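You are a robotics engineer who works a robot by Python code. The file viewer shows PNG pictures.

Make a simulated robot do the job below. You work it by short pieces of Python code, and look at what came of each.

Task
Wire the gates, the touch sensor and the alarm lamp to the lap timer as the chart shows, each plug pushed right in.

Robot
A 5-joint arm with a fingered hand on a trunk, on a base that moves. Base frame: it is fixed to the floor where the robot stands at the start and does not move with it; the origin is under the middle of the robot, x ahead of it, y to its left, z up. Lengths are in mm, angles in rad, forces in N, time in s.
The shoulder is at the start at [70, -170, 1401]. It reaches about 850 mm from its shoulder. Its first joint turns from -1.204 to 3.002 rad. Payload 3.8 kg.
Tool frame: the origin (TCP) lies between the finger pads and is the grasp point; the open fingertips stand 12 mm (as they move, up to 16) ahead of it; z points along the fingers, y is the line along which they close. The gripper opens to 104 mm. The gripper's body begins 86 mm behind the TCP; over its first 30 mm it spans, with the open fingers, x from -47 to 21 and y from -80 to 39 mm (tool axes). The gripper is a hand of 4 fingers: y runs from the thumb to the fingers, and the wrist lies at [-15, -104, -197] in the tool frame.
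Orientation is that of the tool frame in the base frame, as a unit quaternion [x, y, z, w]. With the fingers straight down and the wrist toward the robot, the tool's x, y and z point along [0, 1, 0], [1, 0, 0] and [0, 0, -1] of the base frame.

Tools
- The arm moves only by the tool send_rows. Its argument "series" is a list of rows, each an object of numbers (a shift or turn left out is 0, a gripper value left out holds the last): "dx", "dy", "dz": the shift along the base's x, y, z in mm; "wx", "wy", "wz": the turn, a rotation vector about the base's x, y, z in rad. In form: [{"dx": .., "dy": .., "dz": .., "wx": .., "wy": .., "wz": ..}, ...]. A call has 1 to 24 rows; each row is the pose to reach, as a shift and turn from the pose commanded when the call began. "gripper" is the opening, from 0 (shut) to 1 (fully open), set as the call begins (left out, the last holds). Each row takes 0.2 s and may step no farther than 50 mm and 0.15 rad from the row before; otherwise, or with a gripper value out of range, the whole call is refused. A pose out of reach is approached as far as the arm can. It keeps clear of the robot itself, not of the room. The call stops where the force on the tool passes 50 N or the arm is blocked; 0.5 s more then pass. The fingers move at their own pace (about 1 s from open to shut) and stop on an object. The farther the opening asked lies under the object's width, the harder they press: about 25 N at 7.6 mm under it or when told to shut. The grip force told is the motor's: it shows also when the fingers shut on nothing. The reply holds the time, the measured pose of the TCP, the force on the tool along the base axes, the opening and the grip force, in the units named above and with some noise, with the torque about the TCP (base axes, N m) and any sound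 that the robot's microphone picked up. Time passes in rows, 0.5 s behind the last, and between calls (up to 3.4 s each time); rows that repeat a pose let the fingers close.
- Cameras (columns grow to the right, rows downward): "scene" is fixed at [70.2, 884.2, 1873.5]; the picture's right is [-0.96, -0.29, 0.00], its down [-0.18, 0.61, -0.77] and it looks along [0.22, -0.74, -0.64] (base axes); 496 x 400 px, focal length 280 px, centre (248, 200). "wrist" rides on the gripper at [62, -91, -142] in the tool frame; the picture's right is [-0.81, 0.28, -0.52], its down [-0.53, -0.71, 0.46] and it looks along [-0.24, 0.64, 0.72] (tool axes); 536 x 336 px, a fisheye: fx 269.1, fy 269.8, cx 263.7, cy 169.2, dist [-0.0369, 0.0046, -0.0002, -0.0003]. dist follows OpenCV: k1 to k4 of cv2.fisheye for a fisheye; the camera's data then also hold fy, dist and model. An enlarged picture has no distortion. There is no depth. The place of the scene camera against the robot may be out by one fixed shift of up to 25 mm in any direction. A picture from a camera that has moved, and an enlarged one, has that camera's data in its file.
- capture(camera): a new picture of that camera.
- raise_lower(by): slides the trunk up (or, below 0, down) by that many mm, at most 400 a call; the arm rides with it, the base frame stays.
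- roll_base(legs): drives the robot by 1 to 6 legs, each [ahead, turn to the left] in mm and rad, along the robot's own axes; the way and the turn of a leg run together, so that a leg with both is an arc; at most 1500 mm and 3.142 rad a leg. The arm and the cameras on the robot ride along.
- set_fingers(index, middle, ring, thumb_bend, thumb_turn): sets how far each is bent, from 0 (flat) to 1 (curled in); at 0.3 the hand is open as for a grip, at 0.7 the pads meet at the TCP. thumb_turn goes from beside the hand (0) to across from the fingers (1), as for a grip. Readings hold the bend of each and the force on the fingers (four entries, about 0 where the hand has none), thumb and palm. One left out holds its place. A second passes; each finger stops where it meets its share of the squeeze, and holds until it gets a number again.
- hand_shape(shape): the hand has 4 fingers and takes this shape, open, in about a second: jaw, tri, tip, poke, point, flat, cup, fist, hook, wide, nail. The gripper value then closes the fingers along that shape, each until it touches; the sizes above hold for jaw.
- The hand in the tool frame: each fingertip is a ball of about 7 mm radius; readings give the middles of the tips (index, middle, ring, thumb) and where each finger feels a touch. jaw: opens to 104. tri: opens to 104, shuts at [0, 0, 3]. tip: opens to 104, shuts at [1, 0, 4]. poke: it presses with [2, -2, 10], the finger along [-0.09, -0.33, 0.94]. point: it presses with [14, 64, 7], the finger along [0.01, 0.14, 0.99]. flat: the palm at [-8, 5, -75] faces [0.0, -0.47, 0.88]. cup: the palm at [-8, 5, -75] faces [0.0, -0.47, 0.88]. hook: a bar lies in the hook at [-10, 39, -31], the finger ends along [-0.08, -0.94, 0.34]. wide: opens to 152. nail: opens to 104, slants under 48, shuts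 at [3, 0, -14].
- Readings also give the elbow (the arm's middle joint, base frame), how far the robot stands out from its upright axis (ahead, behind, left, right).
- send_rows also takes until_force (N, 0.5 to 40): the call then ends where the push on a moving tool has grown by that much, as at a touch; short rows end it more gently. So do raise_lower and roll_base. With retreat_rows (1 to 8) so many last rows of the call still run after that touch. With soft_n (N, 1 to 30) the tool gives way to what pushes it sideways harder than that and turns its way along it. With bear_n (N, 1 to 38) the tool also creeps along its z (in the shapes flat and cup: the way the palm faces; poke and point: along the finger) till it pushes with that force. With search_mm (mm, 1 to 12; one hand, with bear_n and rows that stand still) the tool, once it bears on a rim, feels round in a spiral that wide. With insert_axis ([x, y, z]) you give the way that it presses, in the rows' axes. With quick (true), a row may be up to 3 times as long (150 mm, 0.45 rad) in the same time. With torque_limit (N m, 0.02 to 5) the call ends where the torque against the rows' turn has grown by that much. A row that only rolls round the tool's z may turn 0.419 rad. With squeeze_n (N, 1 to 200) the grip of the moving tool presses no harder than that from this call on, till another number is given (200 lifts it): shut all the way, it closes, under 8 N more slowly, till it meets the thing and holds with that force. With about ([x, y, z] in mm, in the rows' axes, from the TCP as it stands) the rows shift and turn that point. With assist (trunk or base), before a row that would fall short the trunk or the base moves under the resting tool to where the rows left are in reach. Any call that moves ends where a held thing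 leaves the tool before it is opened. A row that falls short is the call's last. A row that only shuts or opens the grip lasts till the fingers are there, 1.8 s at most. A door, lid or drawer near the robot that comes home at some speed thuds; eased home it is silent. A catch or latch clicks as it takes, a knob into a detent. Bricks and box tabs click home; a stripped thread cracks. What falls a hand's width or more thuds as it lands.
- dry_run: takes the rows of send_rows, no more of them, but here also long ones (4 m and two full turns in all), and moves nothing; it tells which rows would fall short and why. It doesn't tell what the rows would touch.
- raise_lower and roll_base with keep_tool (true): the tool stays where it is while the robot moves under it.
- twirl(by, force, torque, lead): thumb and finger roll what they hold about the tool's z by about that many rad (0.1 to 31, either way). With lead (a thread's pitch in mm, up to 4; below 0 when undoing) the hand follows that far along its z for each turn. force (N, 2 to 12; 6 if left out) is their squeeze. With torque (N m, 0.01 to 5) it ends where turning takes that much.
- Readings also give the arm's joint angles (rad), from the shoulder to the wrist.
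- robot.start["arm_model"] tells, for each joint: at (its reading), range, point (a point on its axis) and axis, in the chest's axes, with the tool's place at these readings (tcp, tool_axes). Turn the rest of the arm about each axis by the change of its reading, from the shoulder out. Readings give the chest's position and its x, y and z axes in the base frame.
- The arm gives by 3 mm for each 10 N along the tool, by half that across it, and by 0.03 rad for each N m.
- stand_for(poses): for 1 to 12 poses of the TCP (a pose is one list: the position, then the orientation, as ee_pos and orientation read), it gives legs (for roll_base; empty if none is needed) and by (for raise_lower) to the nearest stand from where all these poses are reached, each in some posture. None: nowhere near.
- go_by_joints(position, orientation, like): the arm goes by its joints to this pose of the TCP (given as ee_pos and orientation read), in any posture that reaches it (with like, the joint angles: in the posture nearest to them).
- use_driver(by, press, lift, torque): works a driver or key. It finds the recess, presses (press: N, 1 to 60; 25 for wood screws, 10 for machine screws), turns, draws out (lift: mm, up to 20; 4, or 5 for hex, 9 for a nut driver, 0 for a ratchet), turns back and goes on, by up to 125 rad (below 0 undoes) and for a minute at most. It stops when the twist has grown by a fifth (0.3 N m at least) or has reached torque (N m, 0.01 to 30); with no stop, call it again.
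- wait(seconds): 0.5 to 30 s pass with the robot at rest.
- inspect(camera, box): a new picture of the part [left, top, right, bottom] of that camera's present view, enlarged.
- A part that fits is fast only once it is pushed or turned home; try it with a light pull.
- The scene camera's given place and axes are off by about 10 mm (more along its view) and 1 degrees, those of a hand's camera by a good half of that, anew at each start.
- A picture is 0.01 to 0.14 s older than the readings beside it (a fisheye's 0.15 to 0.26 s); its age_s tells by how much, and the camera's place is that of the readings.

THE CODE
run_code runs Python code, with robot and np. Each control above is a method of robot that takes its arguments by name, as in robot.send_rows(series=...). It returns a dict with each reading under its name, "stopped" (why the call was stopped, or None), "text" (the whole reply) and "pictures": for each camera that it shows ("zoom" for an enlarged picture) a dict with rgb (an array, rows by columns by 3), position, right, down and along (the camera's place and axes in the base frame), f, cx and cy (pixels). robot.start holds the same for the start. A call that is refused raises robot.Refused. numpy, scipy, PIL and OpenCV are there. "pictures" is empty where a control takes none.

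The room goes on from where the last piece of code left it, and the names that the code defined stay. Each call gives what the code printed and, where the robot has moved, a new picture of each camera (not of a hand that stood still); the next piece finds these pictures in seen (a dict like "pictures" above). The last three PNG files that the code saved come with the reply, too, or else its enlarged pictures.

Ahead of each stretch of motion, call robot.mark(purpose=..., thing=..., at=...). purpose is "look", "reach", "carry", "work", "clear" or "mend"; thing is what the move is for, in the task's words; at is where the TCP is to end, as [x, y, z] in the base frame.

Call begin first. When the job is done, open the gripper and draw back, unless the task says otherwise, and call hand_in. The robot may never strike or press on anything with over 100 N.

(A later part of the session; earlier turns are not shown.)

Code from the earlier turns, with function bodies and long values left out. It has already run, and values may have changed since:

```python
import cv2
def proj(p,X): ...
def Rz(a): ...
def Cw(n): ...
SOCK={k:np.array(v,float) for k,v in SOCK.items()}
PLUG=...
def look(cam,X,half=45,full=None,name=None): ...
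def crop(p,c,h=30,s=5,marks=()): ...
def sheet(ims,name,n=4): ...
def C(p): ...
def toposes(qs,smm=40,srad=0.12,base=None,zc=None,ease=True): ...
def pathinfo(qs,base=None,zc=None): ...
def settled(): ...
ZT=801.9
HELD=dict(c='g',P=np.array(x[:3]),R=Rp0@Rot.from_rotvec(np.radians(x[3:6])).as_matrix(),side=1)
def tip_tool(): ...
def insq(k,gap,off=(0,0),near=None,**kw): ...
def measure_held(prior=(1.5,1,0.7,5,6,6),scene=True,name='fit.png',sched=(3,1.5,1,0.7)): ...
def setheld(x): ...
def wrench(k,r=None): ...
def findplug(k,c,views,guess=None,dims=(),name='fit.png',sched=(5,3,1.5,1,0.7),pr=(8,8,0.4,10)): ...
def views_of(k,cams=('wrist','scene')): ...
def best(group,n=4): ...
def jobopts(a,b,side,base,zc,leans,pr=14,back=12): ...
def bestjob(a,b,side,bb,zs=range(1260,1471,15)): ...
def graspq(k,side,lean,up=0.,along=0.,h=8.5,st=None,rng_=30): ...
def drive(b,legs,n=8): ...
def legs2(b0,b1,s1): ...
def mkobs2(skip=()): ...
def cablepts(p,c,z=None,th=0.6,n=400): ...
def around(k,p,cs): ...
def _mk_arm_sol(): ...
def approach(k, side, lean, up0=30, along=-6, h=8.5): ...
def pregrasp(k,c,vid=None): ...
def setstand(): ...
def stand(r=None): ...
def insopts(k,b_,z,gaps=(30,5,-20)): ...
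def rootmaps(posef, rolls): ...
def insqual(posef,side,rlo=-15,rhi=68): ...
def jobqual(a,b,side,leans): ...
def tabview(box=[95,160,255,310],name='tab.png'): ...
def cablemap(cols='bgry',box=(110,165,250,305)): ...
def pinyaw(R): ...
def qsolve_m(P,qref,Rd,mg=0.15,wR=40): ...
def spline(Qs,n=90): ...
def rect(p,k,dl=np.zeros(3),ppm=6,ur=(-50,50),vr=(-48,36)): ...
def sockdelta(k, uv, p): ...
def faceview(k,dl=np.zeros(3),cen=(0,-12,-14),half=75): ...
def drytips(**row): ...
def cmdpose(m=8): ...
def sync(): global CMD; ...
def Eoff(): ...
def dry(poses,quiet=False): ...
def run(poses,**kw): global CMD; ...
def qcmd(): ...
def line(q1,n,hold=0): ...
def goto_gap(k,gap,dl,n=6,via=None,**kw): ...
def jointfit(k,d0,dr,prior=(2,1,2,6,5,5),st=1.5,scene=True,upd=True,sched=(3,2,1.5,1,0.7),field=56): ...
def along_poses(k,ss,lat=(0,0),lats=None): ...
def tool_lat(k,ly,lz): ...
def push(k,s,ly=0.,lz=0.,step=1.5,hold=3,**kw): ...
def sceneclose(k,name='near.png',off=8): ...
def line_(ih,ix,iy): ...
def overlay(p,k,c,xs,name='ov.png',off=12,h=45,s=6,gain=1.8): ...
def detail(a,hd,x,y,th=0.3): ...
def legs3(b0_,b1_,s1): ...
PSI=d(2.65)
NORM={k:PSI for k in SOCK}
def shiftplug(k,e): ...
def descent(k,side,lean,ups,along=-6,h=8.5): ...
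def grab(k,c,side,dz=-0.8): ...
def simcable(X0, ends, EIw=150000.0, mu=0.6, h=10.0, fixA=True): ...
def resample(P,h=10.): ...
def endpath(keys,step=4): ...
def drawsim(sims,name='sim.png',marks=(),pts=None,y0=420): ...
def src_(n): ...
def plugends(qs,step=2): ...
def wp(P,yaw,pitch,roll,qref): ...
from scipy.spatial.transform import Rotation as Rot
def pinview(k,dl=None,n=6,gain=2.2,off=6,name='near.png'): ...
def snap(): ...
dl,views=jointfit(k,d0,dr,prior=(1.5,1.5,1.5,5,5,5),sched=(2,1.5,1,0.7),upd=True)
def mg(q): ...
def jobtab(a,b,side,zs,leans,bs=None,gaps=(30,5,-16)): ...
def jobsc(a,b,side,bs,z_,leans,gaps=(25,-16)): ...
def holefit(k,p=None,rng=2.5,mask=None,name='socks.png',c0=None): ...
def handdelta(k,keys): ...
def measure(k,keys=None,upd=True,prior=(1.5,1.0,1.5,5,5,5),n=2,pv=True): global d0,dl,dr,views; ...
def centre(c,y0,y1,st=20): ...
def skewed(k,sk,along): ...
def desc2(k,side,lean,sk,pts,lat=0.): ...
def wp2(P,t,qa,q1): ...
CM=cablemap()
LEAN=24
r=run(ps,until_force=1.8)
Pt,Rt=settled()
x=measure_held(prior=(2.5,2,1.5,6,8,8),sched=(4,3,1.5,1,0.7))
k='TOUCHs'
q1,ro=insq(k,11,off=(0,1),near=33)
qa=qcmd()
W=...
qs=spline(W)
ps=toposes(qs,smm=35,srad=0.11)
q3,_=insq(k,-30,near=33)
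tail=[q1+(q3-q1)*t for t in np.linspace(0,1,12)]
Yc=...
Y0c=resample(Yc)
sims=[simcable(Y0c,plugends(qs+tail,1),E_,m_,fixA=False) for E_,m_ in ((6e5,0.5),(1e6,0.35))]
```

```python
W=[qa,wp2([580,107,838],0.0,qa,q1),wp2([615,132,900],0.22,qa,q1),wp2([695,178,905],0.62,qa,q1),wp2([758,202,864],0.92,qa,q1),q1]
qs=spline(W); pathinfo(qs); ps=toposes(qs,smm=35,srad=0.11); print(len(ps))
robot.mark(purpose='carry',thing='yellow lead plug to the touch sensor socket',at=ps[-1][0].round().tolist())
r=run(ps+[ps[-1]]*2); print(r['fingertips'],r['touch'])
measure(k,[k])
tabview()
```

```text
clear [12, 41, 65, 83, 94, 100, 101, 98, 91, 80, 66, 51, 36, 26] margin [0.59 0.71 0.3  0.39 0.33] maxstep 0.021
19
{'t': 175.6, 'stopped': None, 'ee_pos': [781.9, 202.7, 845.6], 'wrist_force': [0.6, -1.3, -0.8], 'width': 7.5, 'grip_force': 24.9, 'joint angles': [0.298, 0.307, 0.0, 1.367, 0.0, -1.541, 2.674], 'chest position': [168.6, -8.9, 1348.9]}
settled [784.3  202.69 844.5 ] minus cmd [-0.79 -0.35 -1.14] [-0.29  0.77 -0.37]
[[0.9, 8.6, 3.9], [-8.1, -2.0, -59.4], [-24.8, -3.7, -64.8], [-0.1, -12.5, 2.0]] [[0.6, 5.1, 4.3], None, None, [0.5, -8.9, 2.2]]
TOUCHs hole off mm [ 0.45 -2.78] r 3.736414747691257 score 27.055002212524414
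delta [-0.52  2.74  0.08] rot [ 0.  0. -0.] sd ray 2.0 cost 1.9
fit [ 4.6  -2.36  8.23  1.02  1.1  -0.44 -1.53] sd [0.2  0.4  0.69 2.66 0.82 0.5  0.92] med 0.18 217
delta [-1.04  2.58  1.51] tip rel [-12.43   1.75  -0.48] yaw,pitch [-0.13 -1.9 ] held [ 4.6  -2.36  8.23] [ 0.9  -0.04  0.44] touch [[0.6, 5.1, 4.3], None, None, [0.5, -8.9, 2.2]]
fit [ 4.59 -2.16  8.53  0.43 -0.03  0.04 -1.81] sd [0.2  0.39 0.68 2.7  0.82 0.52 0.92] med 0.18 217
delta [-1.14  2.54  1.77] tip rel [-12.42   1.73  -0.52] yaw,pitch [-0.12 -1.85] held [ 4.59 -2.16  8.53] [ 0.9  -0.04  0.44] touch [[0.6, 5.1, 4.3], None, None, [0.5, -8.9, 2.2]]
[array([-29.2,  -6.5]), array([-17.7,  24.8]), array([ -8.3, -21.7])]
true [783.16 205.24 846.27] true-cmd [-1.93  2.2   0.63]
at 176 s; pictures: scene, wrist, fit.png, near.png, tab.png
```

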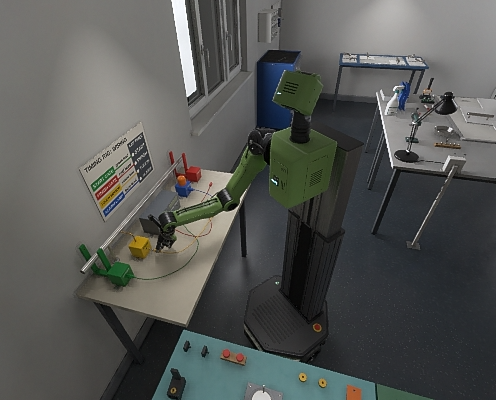

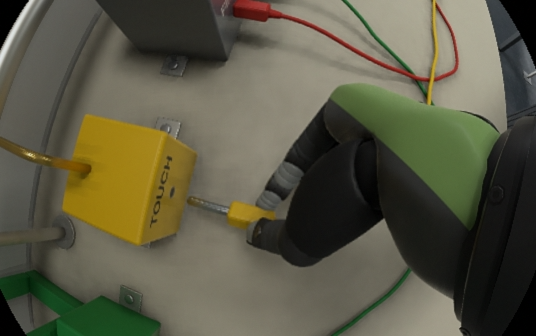

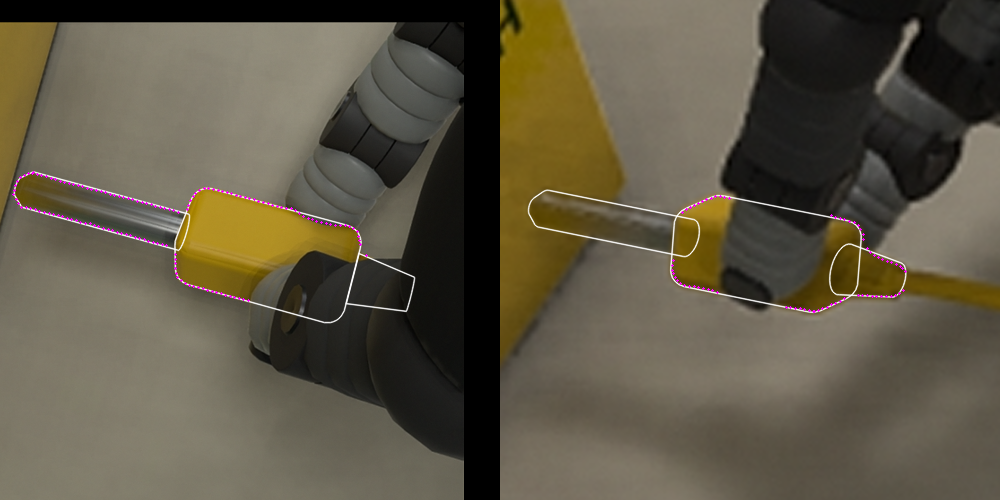

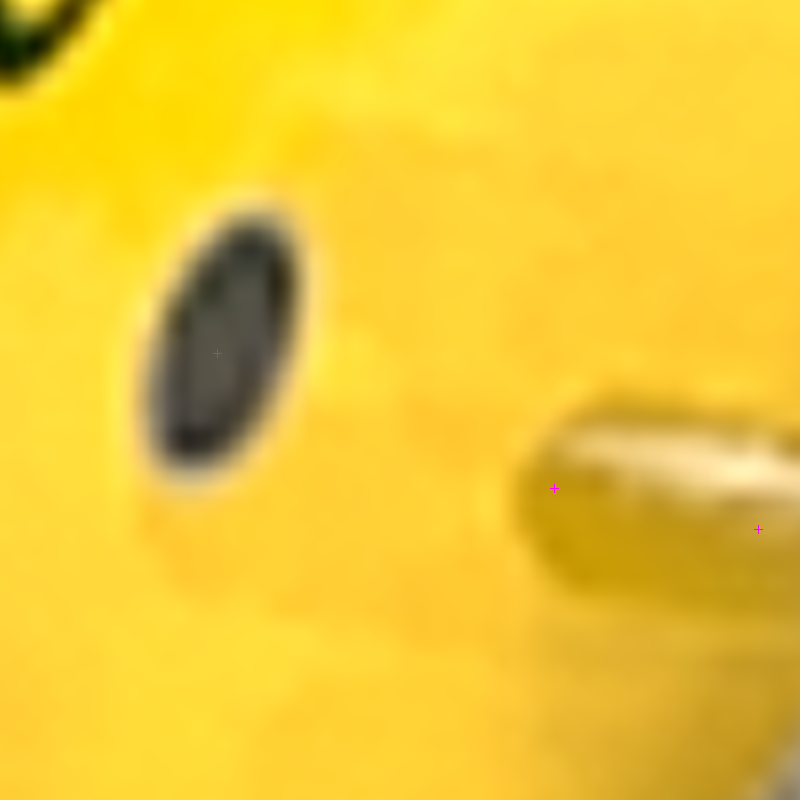

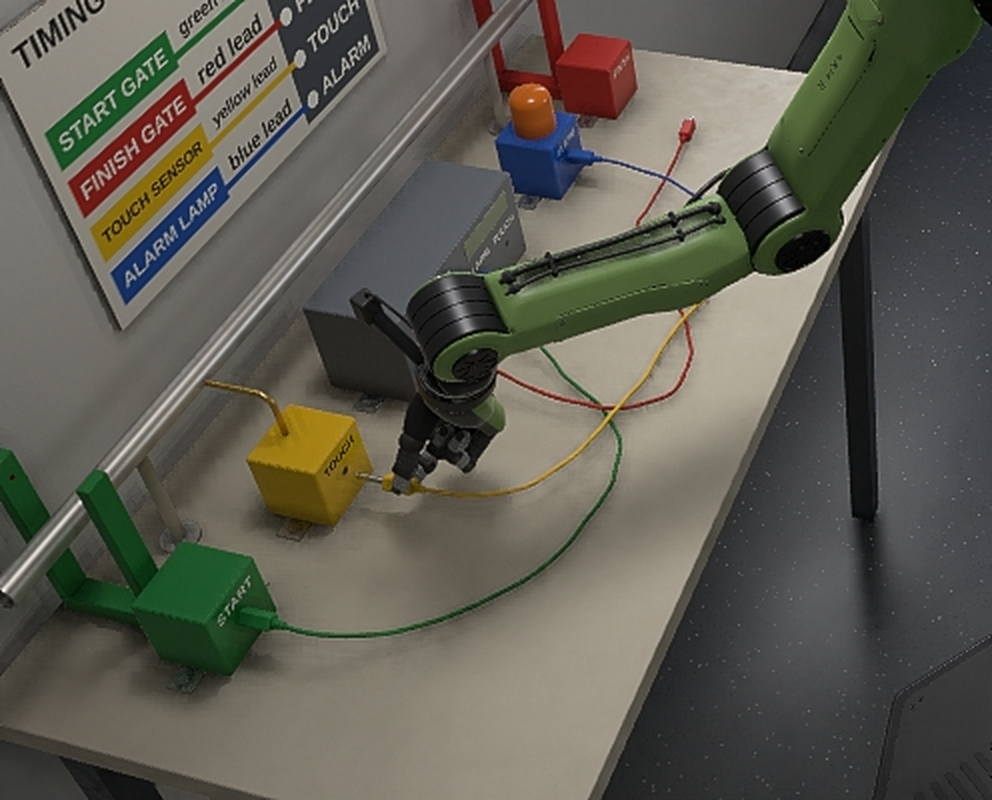

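```python
print({kk:round(np.degrees(v),2) for kk,v in NORM.items()})
ps,q=goto_gap(k,2.5,dl,n=4,near=33,off=(0,0.4)); print(ps[-1][0]-CMD[0],np.degrees(Rot.from_matrix(ps[-1][1]@CMD[1].T).as_rotvec()))
r=run(ps+[ps[-1]]*2)
measure(k,[k])
```

```text
{'START': np.float64(2.65), 'TOUCHs': np.float64(2.65), 'tF': np.float64(2.65), 'tS': np.float64(2.65), 'tA': np.float64(2.65), 'tT': np.float64(2.65), 'ALARM': np.float64(2.65), 'FINISH': np.float64(2.65)}
[10.03 -1.41 -0.7 ] [ 0.46 -1.09 -0.26]
{'t': 176.9, 'stopped': None, 'ee_pos': [795.8, 203.3, 844.2], 'wrist_force': [0.5, -0.7, -1.3], 'width': 7.5, 'grip_force': 25.4, 'joint angles': [0.314, 0.318, 0.0, 1.328, 0.0, -1.497, 2.672], 'chest position': [168.6, -8.9, 1348.9]}
settled [796.24 203.33 844.36] minus cmd [ 1.11  1.7  -0.58] [-0.39  0.6  -0.  ]
TOUCHs hole off mm [ 0.41 -2.  ] r 3.7341559016423593 score 18.434045791625977
delta [-0.29  1.99  0.12] rot [ 0. -0. -0.] sd ray 2.0 cost 1.0
fit [ 4.63 -2.14  8.61 -0.05 -0.61  0.58 -1.06] sd [0.22 0.4  0.69 2.75 0.9  0.57 0.92] med 0.14 213
delta [-0.62  1.87  1.12] tip rel [0.18 1.35 0.48] yaw,pitch [0.13 0.26] held [ 4.63 -2.14  8.61] [ 0.9  -0.05  0.43] touch [[1.4, 5.0, 3.9], None, None, [0.4, -9.3, 2.1]]
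fit [ 4.63 -2.13  8.61 -0.07 -0.07  0.05 -1.08] sd [0.22 0.4  0.69 2.74 0.9  0.57 0.92] med 0.14 213
delta [-0.62  1.87  1.14] tip rel [0.18 1.35 0.56] yaw,pitch [0.13 0.34] held [ 4.63 -2.13  8.61] [ 0.9  -0.05  0.43] touch [[1.4, 5.0, 3.9], None, None, [0.4, -9.3, 2.1]]
[array([-29.2,  -6.5]), array([-17.7,  24.8]), array([ -8.3, -21.7])]
true [795.61 205.2  845.5 ] true-cmd [0.49 3.57 0.56]
at 177 s; pictures: scene, wrist, socks.png, fit.png, near.png
```

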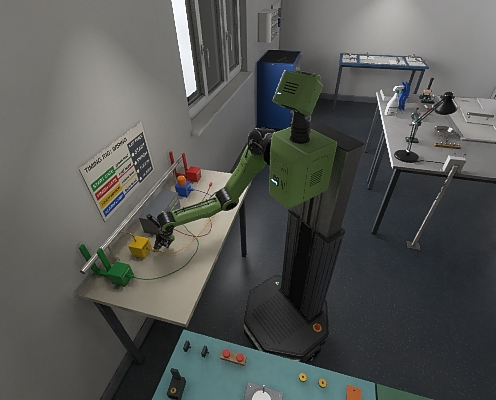

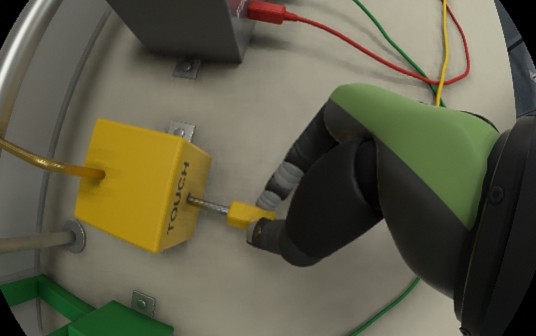

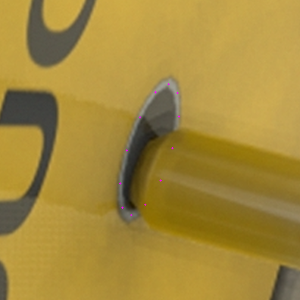

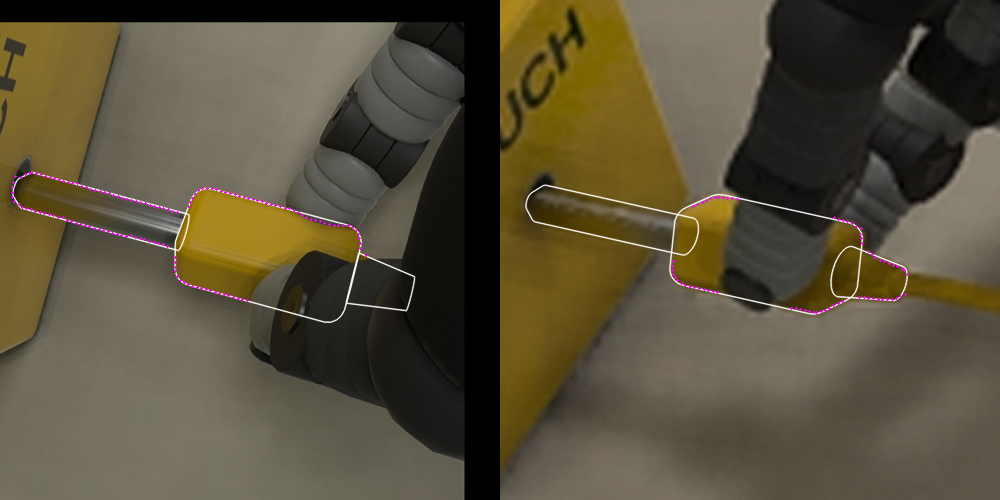

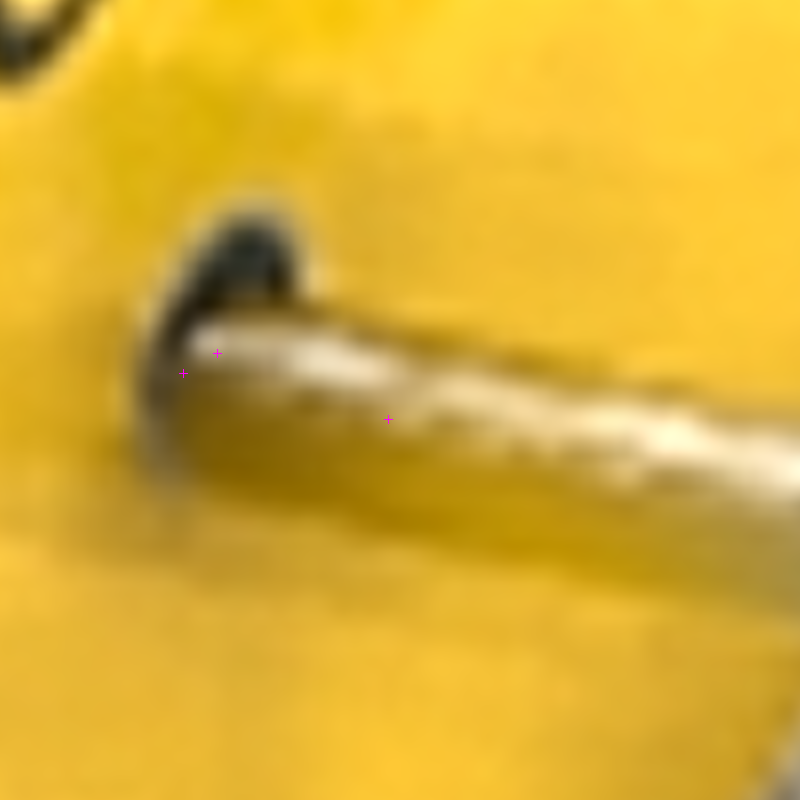

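```python
robot.mark(purpose='work',thing='push the yellow plug into the touch sensor socket',at=(CMD[0]+Rz(PSI)[:,0]*30).round().tolist())
ss=[0,0.5,1.5,3,5,7.5,10.5,13.5,16.5,19.5,22,24]; ps=along_poses(k,ss,lats=[np.array([-1.7,0.0])*(0.7 if i==0 else 1) for i in range(len(ss))])
r=run(ps+[ps[-1]]*2,until_force=3.5); wrench(k)
measure(k,[k])
```

```text
{'t': 179.4, 'stopped': "stopped in row 10: the force on the tool changed by as much as was asked; the commanded pose now lies on the row's line, as far along as the tool got", 'ee_pos': [807.1, 201.7, 845.3], 'wrist_force': [0.7, 0.3, -0.5], 'width': 7.5, 'grip_force': 25.1, 'joint angles': [0.34, 0.33, 0.0, 1.283, 0.0, -1.482, 2.658], 'chest position': [168.5, -8.9, 1348.9]}
SHORT/STOP
settled [808.79 201.08 844.46] minus cmd [ 1.06  0.15 -0.42] [0. 0. 0.]
force on plug (n,ytool,ztool) [-0.71 -0.06 -0.56] moment at pin Nmm [ 18. -31.  24.] tips [0.9, 8.6, 3.9] [-0.1, -12.5, 2.0] ff 23.6 23.7
TOUCHs hole off mm [ 0.63 -2.54] r 3.802781406325556 score 15.452800750732422
delta [-0.26  2.55  0.21] rot [-0.  0. -0.] sd ray 2.0 cost 1.7
fit [ 4.45 -2.41  8.25 -1.44 -0.11  1.24 -1.65] sd [0.25 0.44 0.77 2.77 1.38 0.8  1.01] med 0.13 180
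delta [-0.66  2.36  1.8 ] tip rel [12.29 -0.2   2.39] yaw,pitch [1.06 1.27] held [ 4.45 -2.41  8.25] [ 0.9  -0.07  0.43] touch [[0.7, 5.2, 4.1], None, None, [0.9, -9.0, 1.8]]
fit [ 4.51 -2.55  8.   -0.44 -0.18  0.09 -1.44] sd [0.25 0.45 0.77 2.7  1.39 0.78 1.02] med 0.14 177
delta [-0.61  2.38  1.6 ] tip rel [12.29 -0.22  2.63] yaw,pitch [1.03 1.47] held [ 4.51 -2.55  8.  ] [ 0.9  -0.07  0.42] touch [[0.7, 5.2, 4.1], None, None, [0.9, -9.0, 1.8]]
[array([-29.2,  -6.5]), array([-17.7,  24.8]), array([ -8.3, -21.7])]
true [808.17 203.46 846.06] true-cmd [0.45 2.54 1.18]
at 179 s; pictures: scene, wrist, socks.png, fit.png, near.png
```

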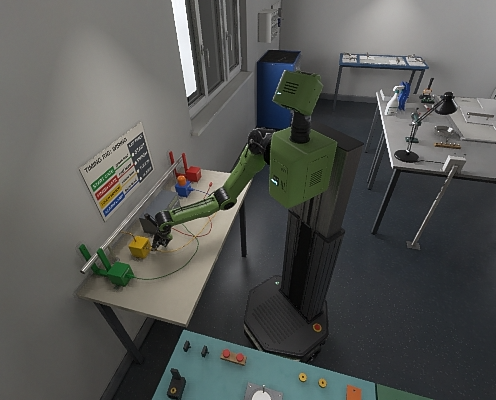

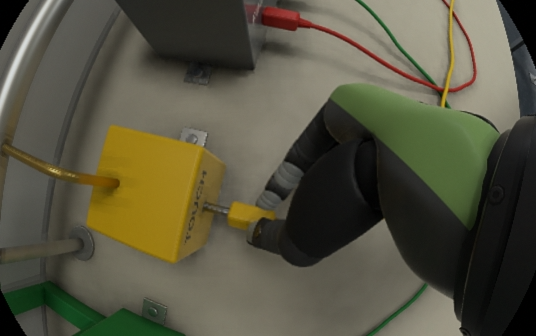

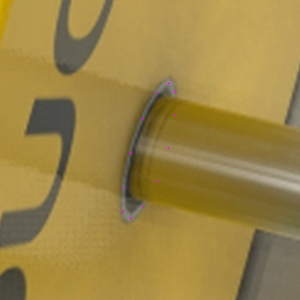

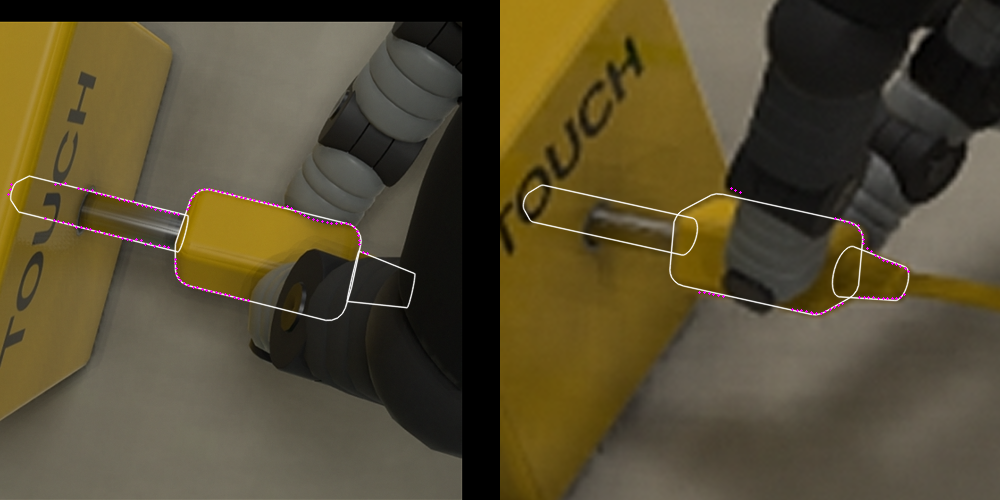

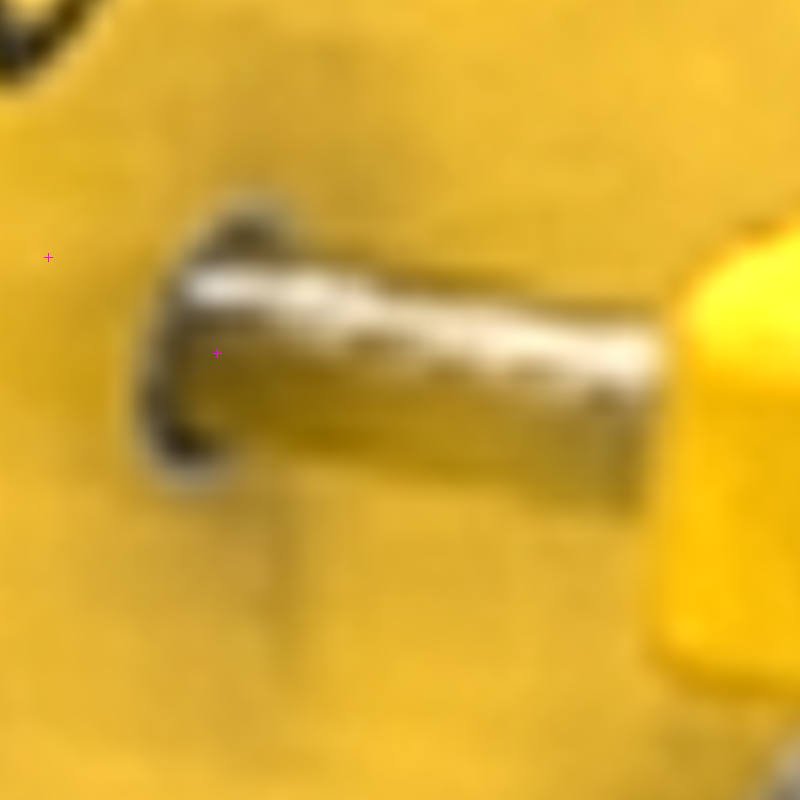

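```python
r=push(k,11,ly=-0.6,lz=0.2,step=1.9,hold=3)
measure(k,[k],n=1)
```

```text
{'t': 181.2, 'stopped': None, 'ee_pos': [815.2, 201.4, 845.9], 'wrist_force': [-8.2, -0.4, 1.2], 'width': 7.4, 'grip_force': 25.2, 'joint angles': [0.372, 0.333, 0.0, 1.23, 0.0, -1.47, 2.646], 'chest position': [166.2, -9.8, 1350.1]}
settled [815.41 201.79 844.98] minus cmd [-3.27 -0.27 -0.1 ] [ 0.09  0.3  -0.07]
force on plug (n,ytool,ztool) [8.21 0.65 1.01] moment at pin Nmm [-11.  -8. -62.] tips [0.9, 8.6, 3.9] [-0.7, -13.3, 2.0] ff 23.4 24.3
mean force: [-7.63, 0.36, 0.76]
TOUCHs hole off mm [ 0.8  -2.38] r 3.647555226043345 score 12.32136058807373
delta [-0.03  2.45  0.23] rot [-0.  0. -0.] sd ray 2.0 cost 1.5
fit [ 3.59 -2.39  7.77 -0.38 -0.98  0.56 -0.95] sd [0.27 0.47 0.8  2.68 1.79 1.   1.07] med 0.11 159
delta [-0.22  2.34  1.16] tip rel [18.36  0.04  3.07] yaw,pitch [0.95 2.29] held [ 3.59 -2.39  7.77] [ 0.91 -0.08  0.41] touch [[1.0, 5.0, 3.6], None, None, [-0.7, -7.9, 3.0]]
[array([-29.2,  -6.5]), array([-17.7,  24.8]), array([ -8.3, -21.7])]
true [815.19 204.13 846.14] true-cmd [-3.49  2.07  1.05]
at 181 s; pictures: scene, wrist, socks.png, fit.png, near.png
```

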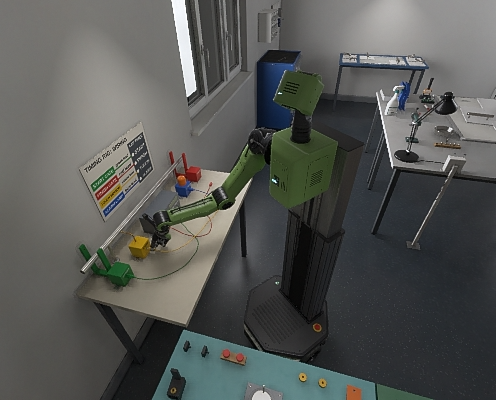

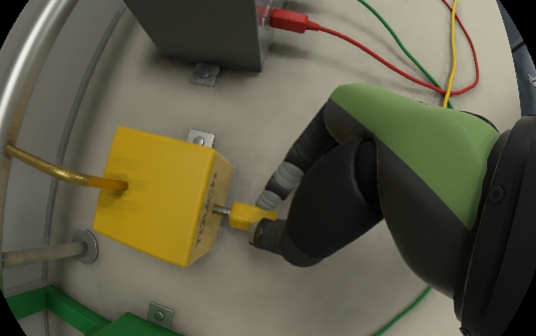

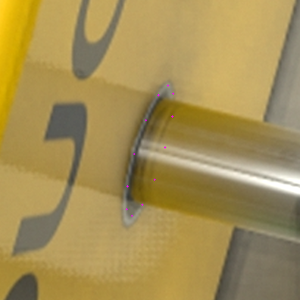

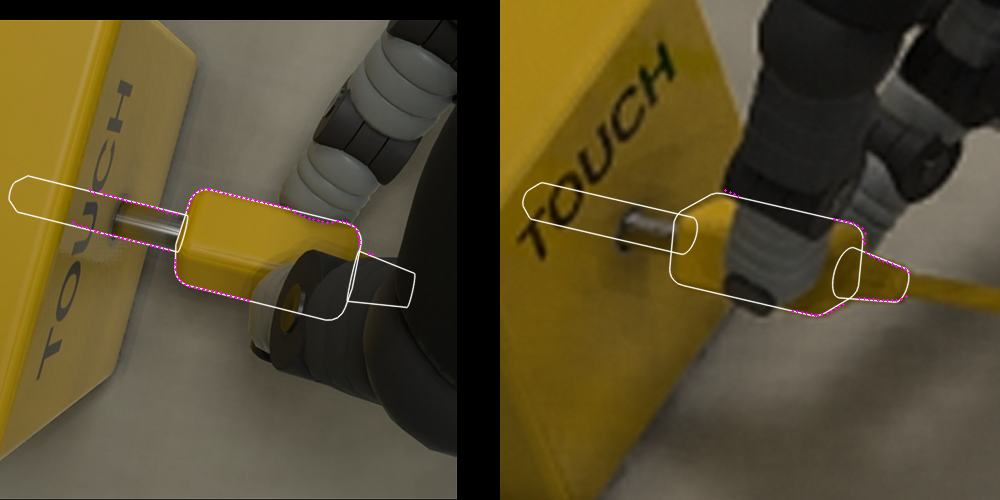

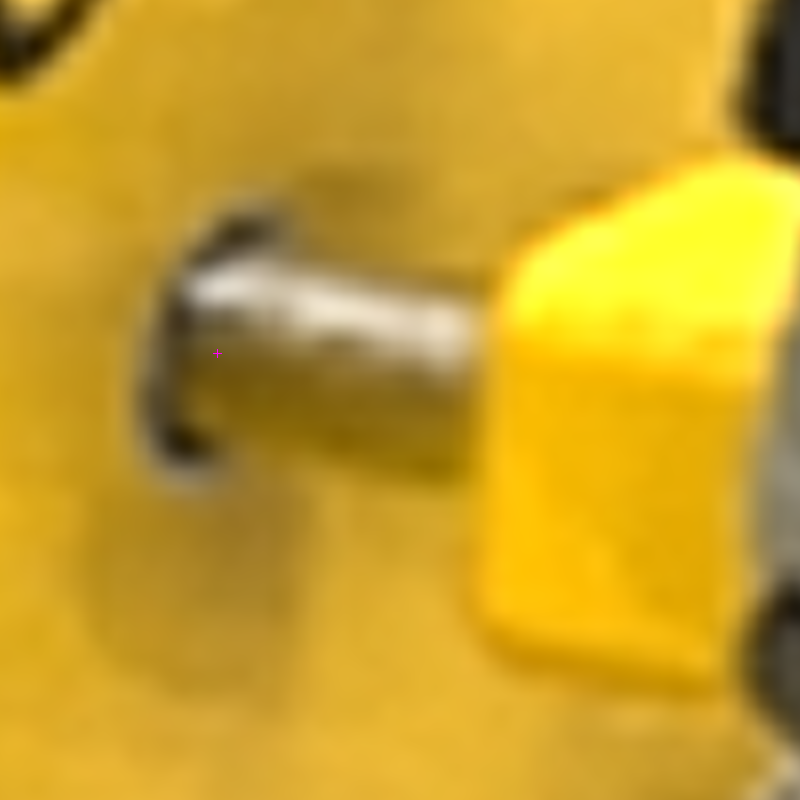

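```python
r=push(k,8,ly=-1.5,lz=-0.1,step=1.6,hold=3)
measure(k,[k],n=1)
```

```text
{'t': 182.9, 'stopped': None, 'ee_pos': [822.6, 202.2, 846.7], 'wrist_force': [-9.0, -1.8, -0.1], 'width': 7.3, 'grip_force': 25.0, 'joint angles': [0.394, 0.337, 0.0, 1.194, 0.0, -1.457, 2.635], 'chest position': [166.3, -9.9, 1350.0]}
settled [823.06 201.85 845.94] minus cmd [-3.55 -1.78 -0.07] [-0.08  0.23 -0.1 ]
force on plug (n,ytool,ztool) [ 9.07 -1.21  0.67] moment at pin Nmm [ 20. -18. -11.] tips [0.9, 8.6, 3.9] [-0.7, -13.3, 2.0] ff 23.8 23.4
mean force: [-9.18, -0.95, -0.41]
TOUCHs hole off mm [ 3.01 -2.45] r 3.54322466336077 score 10.508194923400879
delta [2.04 3.15 0.6 ] rot [ 0.  0. -0.] sd ray 2.0 cost 3.6
fit [ 3.53 -2.2   7.85 -0.11 -0.23 -0.18 -0.44] sd [0.29 0.49 0.83 2.79 1.82 1.1  1.1 ] med 0.09 128
delta [1.97 3.1  1.02] tip rel [28.21  0.05  3.83] yaw,pitch [0.66 2.46] held [ 3.53 -2.2   7.85] [ 0.91 -0.08  0.4 ] touch [[0.8, 6.6, 3.1], None, None, [-0.2, -7.6, 2.4]]
[array([-29.2,  -6.5]), array([-17.7,  24.8]), array([ -8.3, -21.7])]
true [825.03 204.96 846.96] true-cmd [-1.58  1.32  0.96]
at 183 s; pictures: scene, wrist, socks.png, fit.png, near.png
```

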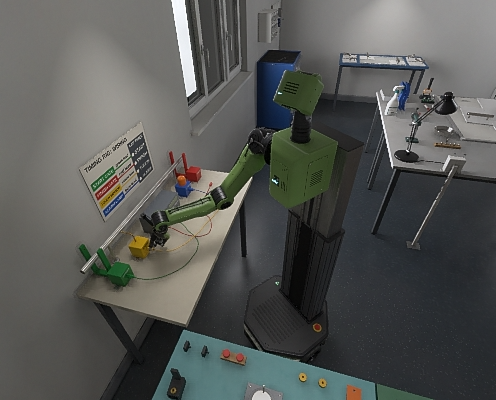

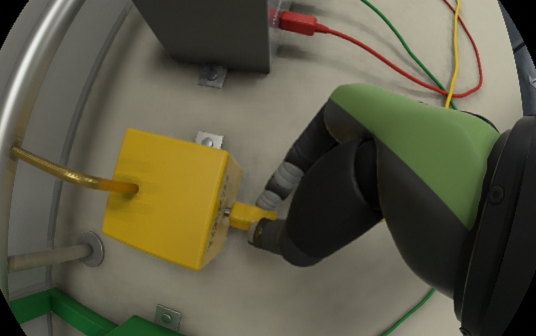

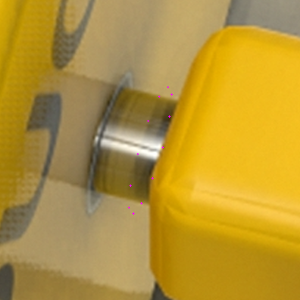

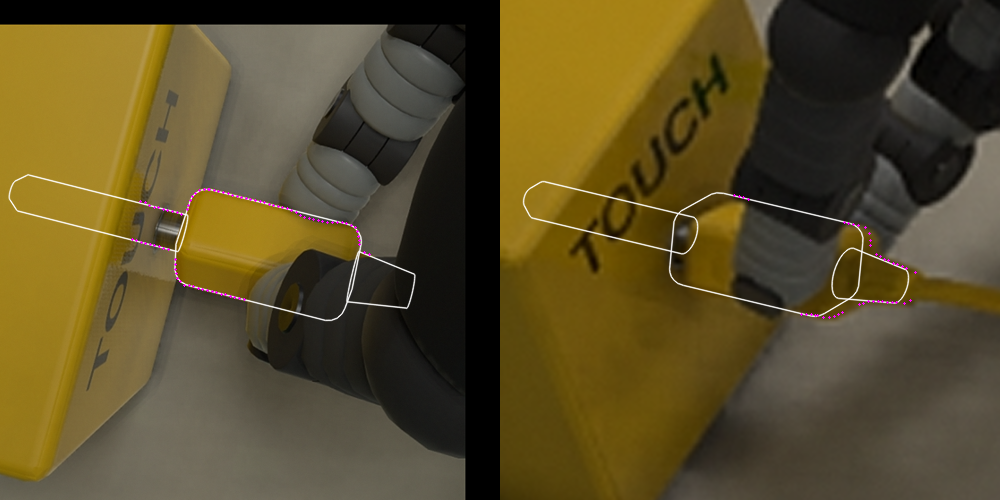

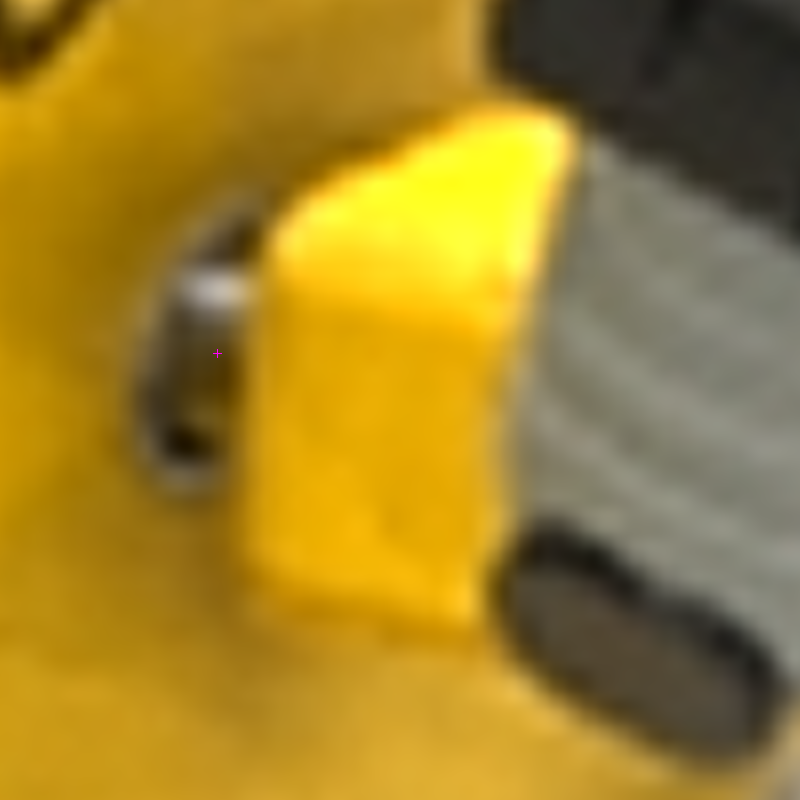

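```python
r=push(k,5.8,ly=-0.4,lz=0,step=1.2,hold=3)
def closeup(k,name='near.png',gain=1.5):
    X=SOCK[k]-Rz(NORM[k])[:,0]*6; ims=[]
    for cam,h in (('wrist',30),('scene',20)):
        p=look(cam,X,h)
        if p is None: continue
        Cp=C(p); hh=int(p['f']/((X-Cp['position'])@Cp['along'])*16); s=max(1,round(300/hh))
        ims.append(cv2.resize(np.clip(crop(p,proj(Cp,X),hh,s)*gain,0,255).astype('uint8'),(600,600)))
    sheet(ims,name,2)
closeup(k)
```

```text
{'t': 184.6, 'stopped': None, 'ee_pos': [827.3, 204.1, 845.6], 'wrist_force': [-13.0, 0.3, -1.5], 'width': 7.3, 'grip_force': 25.0, 'joint angles': [0.41, 0.34, 0.0, 1.168, 0.0, -1.447, 2.63], 'chest position': [165.7, -9.9, 1350.0]}
settled [827.32 203.78 844.31] minus cmd [-5.07 -0.47 -1.93] [-0.18  0.34 -0.09]
heard: snap
force on plug (n,ytool,ztool) [12.97 -0.07 -1.75] moment at pin Nmm [  14. -117.  -32.] tips [0.9, 8.6, 3.9] [-0.1, -13.4, 2.2] ff 23.9 23.1
mean force: [-11.95, -1.06, -0.42]
at 185 s; pictures: scene, wrist, near.png
```

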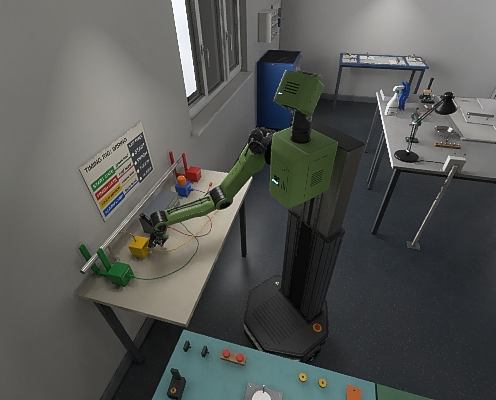

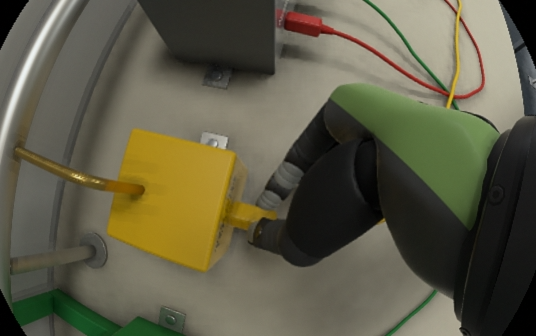

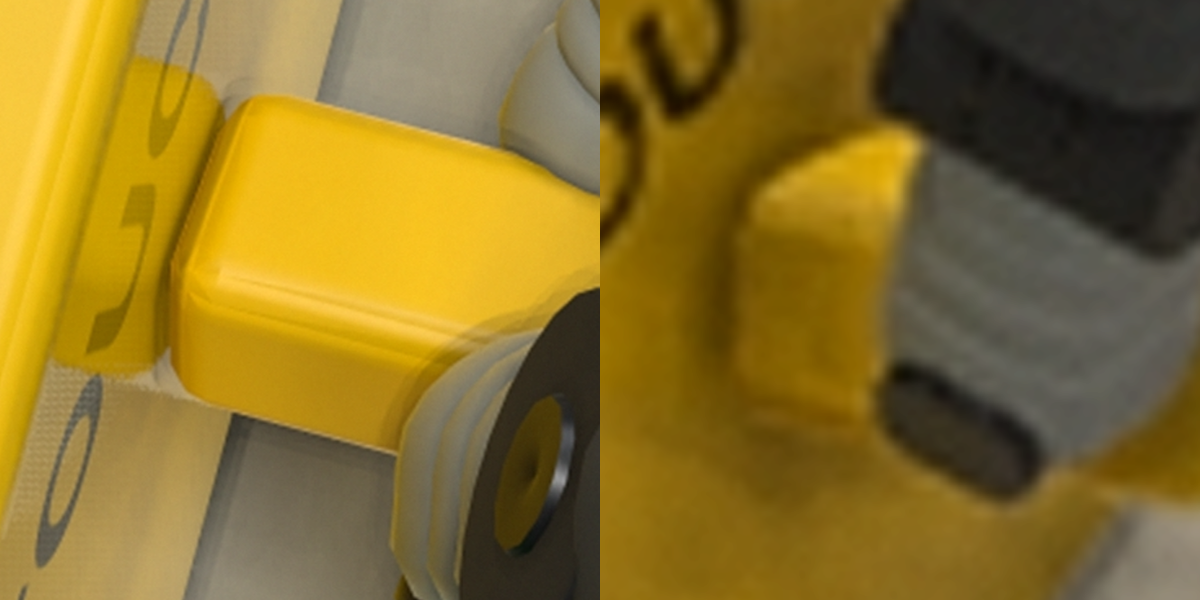

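```python
robot.mark(purpose='work',thing='light pull on the yellow plug in the touch sensor',at=(CMD[0]-Rz(PSI)[:,0]*10).round().tolist())
r=push(k,-10,ly=0.9,lz=0.3,step=2.6,hold=2)
closeup(k); tabview(); CM=cablemap()
```

```text
{'t': 185.9, 'stopped': None, 'ee_pos': [824.5, 203.4, 845.8], 'wrist_force': [2.5, 3.2, -1.7], 'width': 7.3, 'grip_force': 25.1, 'joint angles': [0.387, 0.34, 0.0, 1.206, 0.0, -1.454, 2.639], 'chest position': [169.8, -8.9, 1350.0]}
settled [824.63 202.27 845.18] minus cmd [ 2.2  -0.91 -0.29] [ 0.01 -0.15 -0.  ]
force on plug (n,ytool,ztool) [-2.65  1.63 -3.12] moment at pin Nmm [ 53. -17.  73.] tips [0.9, 8.6, 3.9] [0.9, -13.2, 1.6] ff 22.1 23.1
mean force: [1.31, 2.09, -1.81]
at 186 s; pictures: scene, wrist, near.png, tab.png, map.png
```

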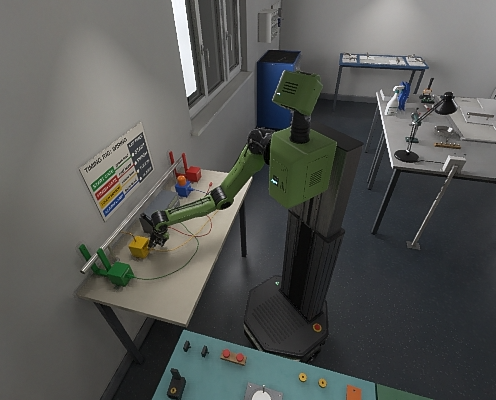

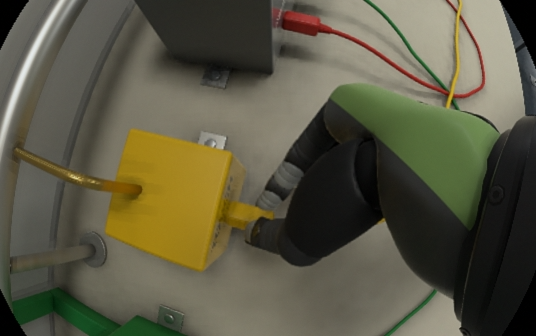

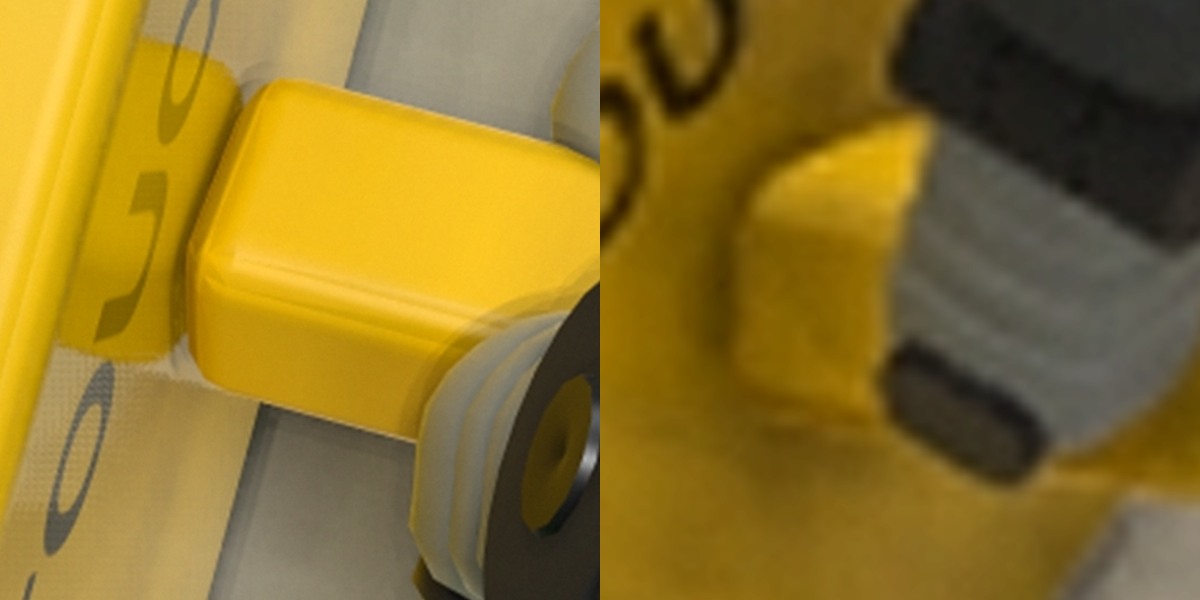

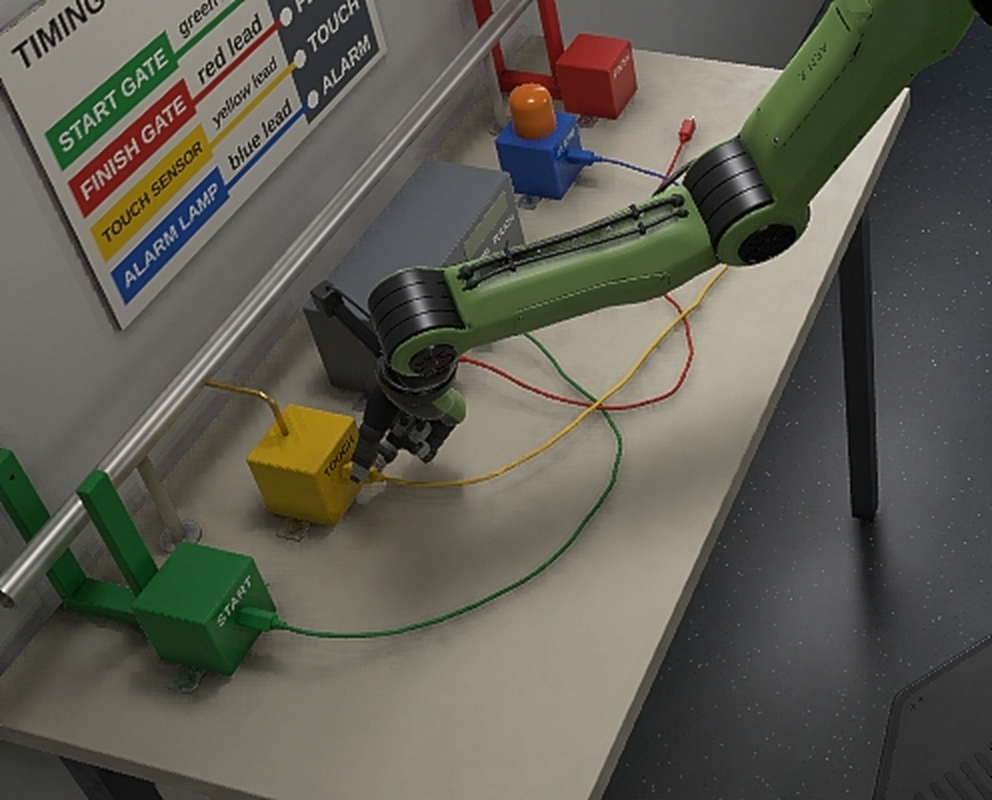

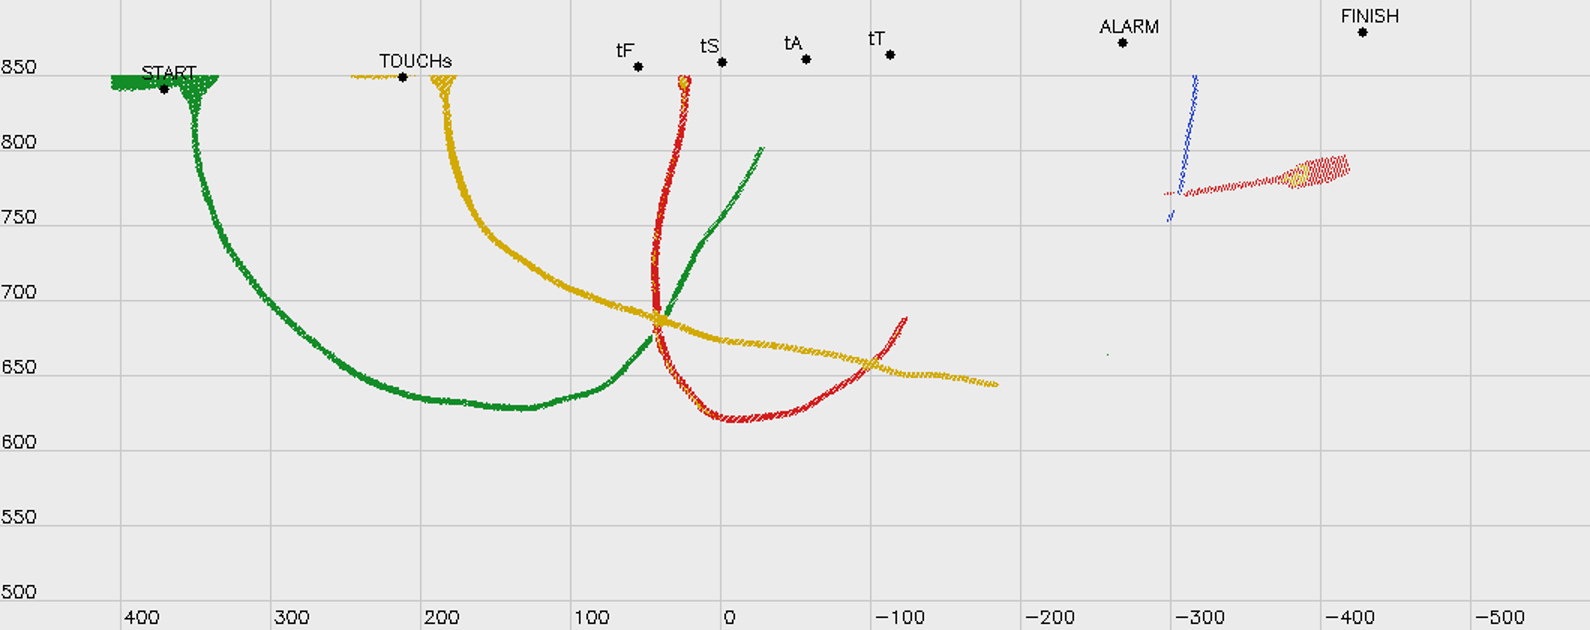

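```python
x,D=findplug('rR','r',views_of('rR',('scene',)),guess=([786,-403],-82),pr=(8,8,0.1,10),sched=(5,3,1.5,1,0.7),name='fit2.png')
PLUG['yR']=([655,-312],-87)
base,zc=stand()
jobtab('yR','tT',-1,range(1230,1481,25),(22,28,34,40),gaps=(12,-8,-30))
jobtab('rR','FINISH',-1,range(1230,1481,25),(22,28,34,40),gaps=(12,-14))
```

```text
fit [ 782.36 -392.84  808.85  -79.5 ] sd [0.31 0.67 0.1  1.21] med 0.18 76
yR 1330 l40: pick -8 m0.07 ins -22/-16/-5 m0.27
yR 1355 l40: pick -11 m0.18 ins -12/-2/-70 m0.38
yR 1380 l28: pick -10 m0.13 ins -69/-69/-69 m0.66 | l34: pick -11 m0.20 ins -68/-68/-68 m0.73 | l40: pick -13 m0.28 ins -66/-67/-67 m0.83
yR 1405 l22: pick -10 m0.18 ins -68/-68/-67 m0.70 | l28: pick -11 m0.24 ins -67/-67/-67 m0.76 | l34: pick -12 m0.30 ins -66/-66/-66 m0.83 | l40: pick -15 m0.38 ins -63/-64/-65 m0.93
yR 1430 l22: pick -10 m0.28 ins -66/-66/-65 m0.59 | l28: pick -12 m0.34 ins -65/-65/-65 m0.76 | l34: pick -14 m0.40 ins -63/-64/-64 m0.88 | l40: pick -17 m0.47 ins -61/-62/-62 m0.97
yR 1455 l22: pick -11 m0.38 ins -64/-64/-62 m0.34 | l28: pick -13 m0.43 ins -63/-63/-62 m0.58 | l34: pick -15 m0.50 ins -61/-61/-62 m0.73 | l40: pick -19 m0.57 ins -58/-59/-60 m0.83
yR 1480 l34: pick -17 m0.59 ins -59/-59/-59 m0.52 | l40: pick -22 m0.67 ins -56/-57/-58 m0.65
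at 186 s; pictures: fit2.png
```

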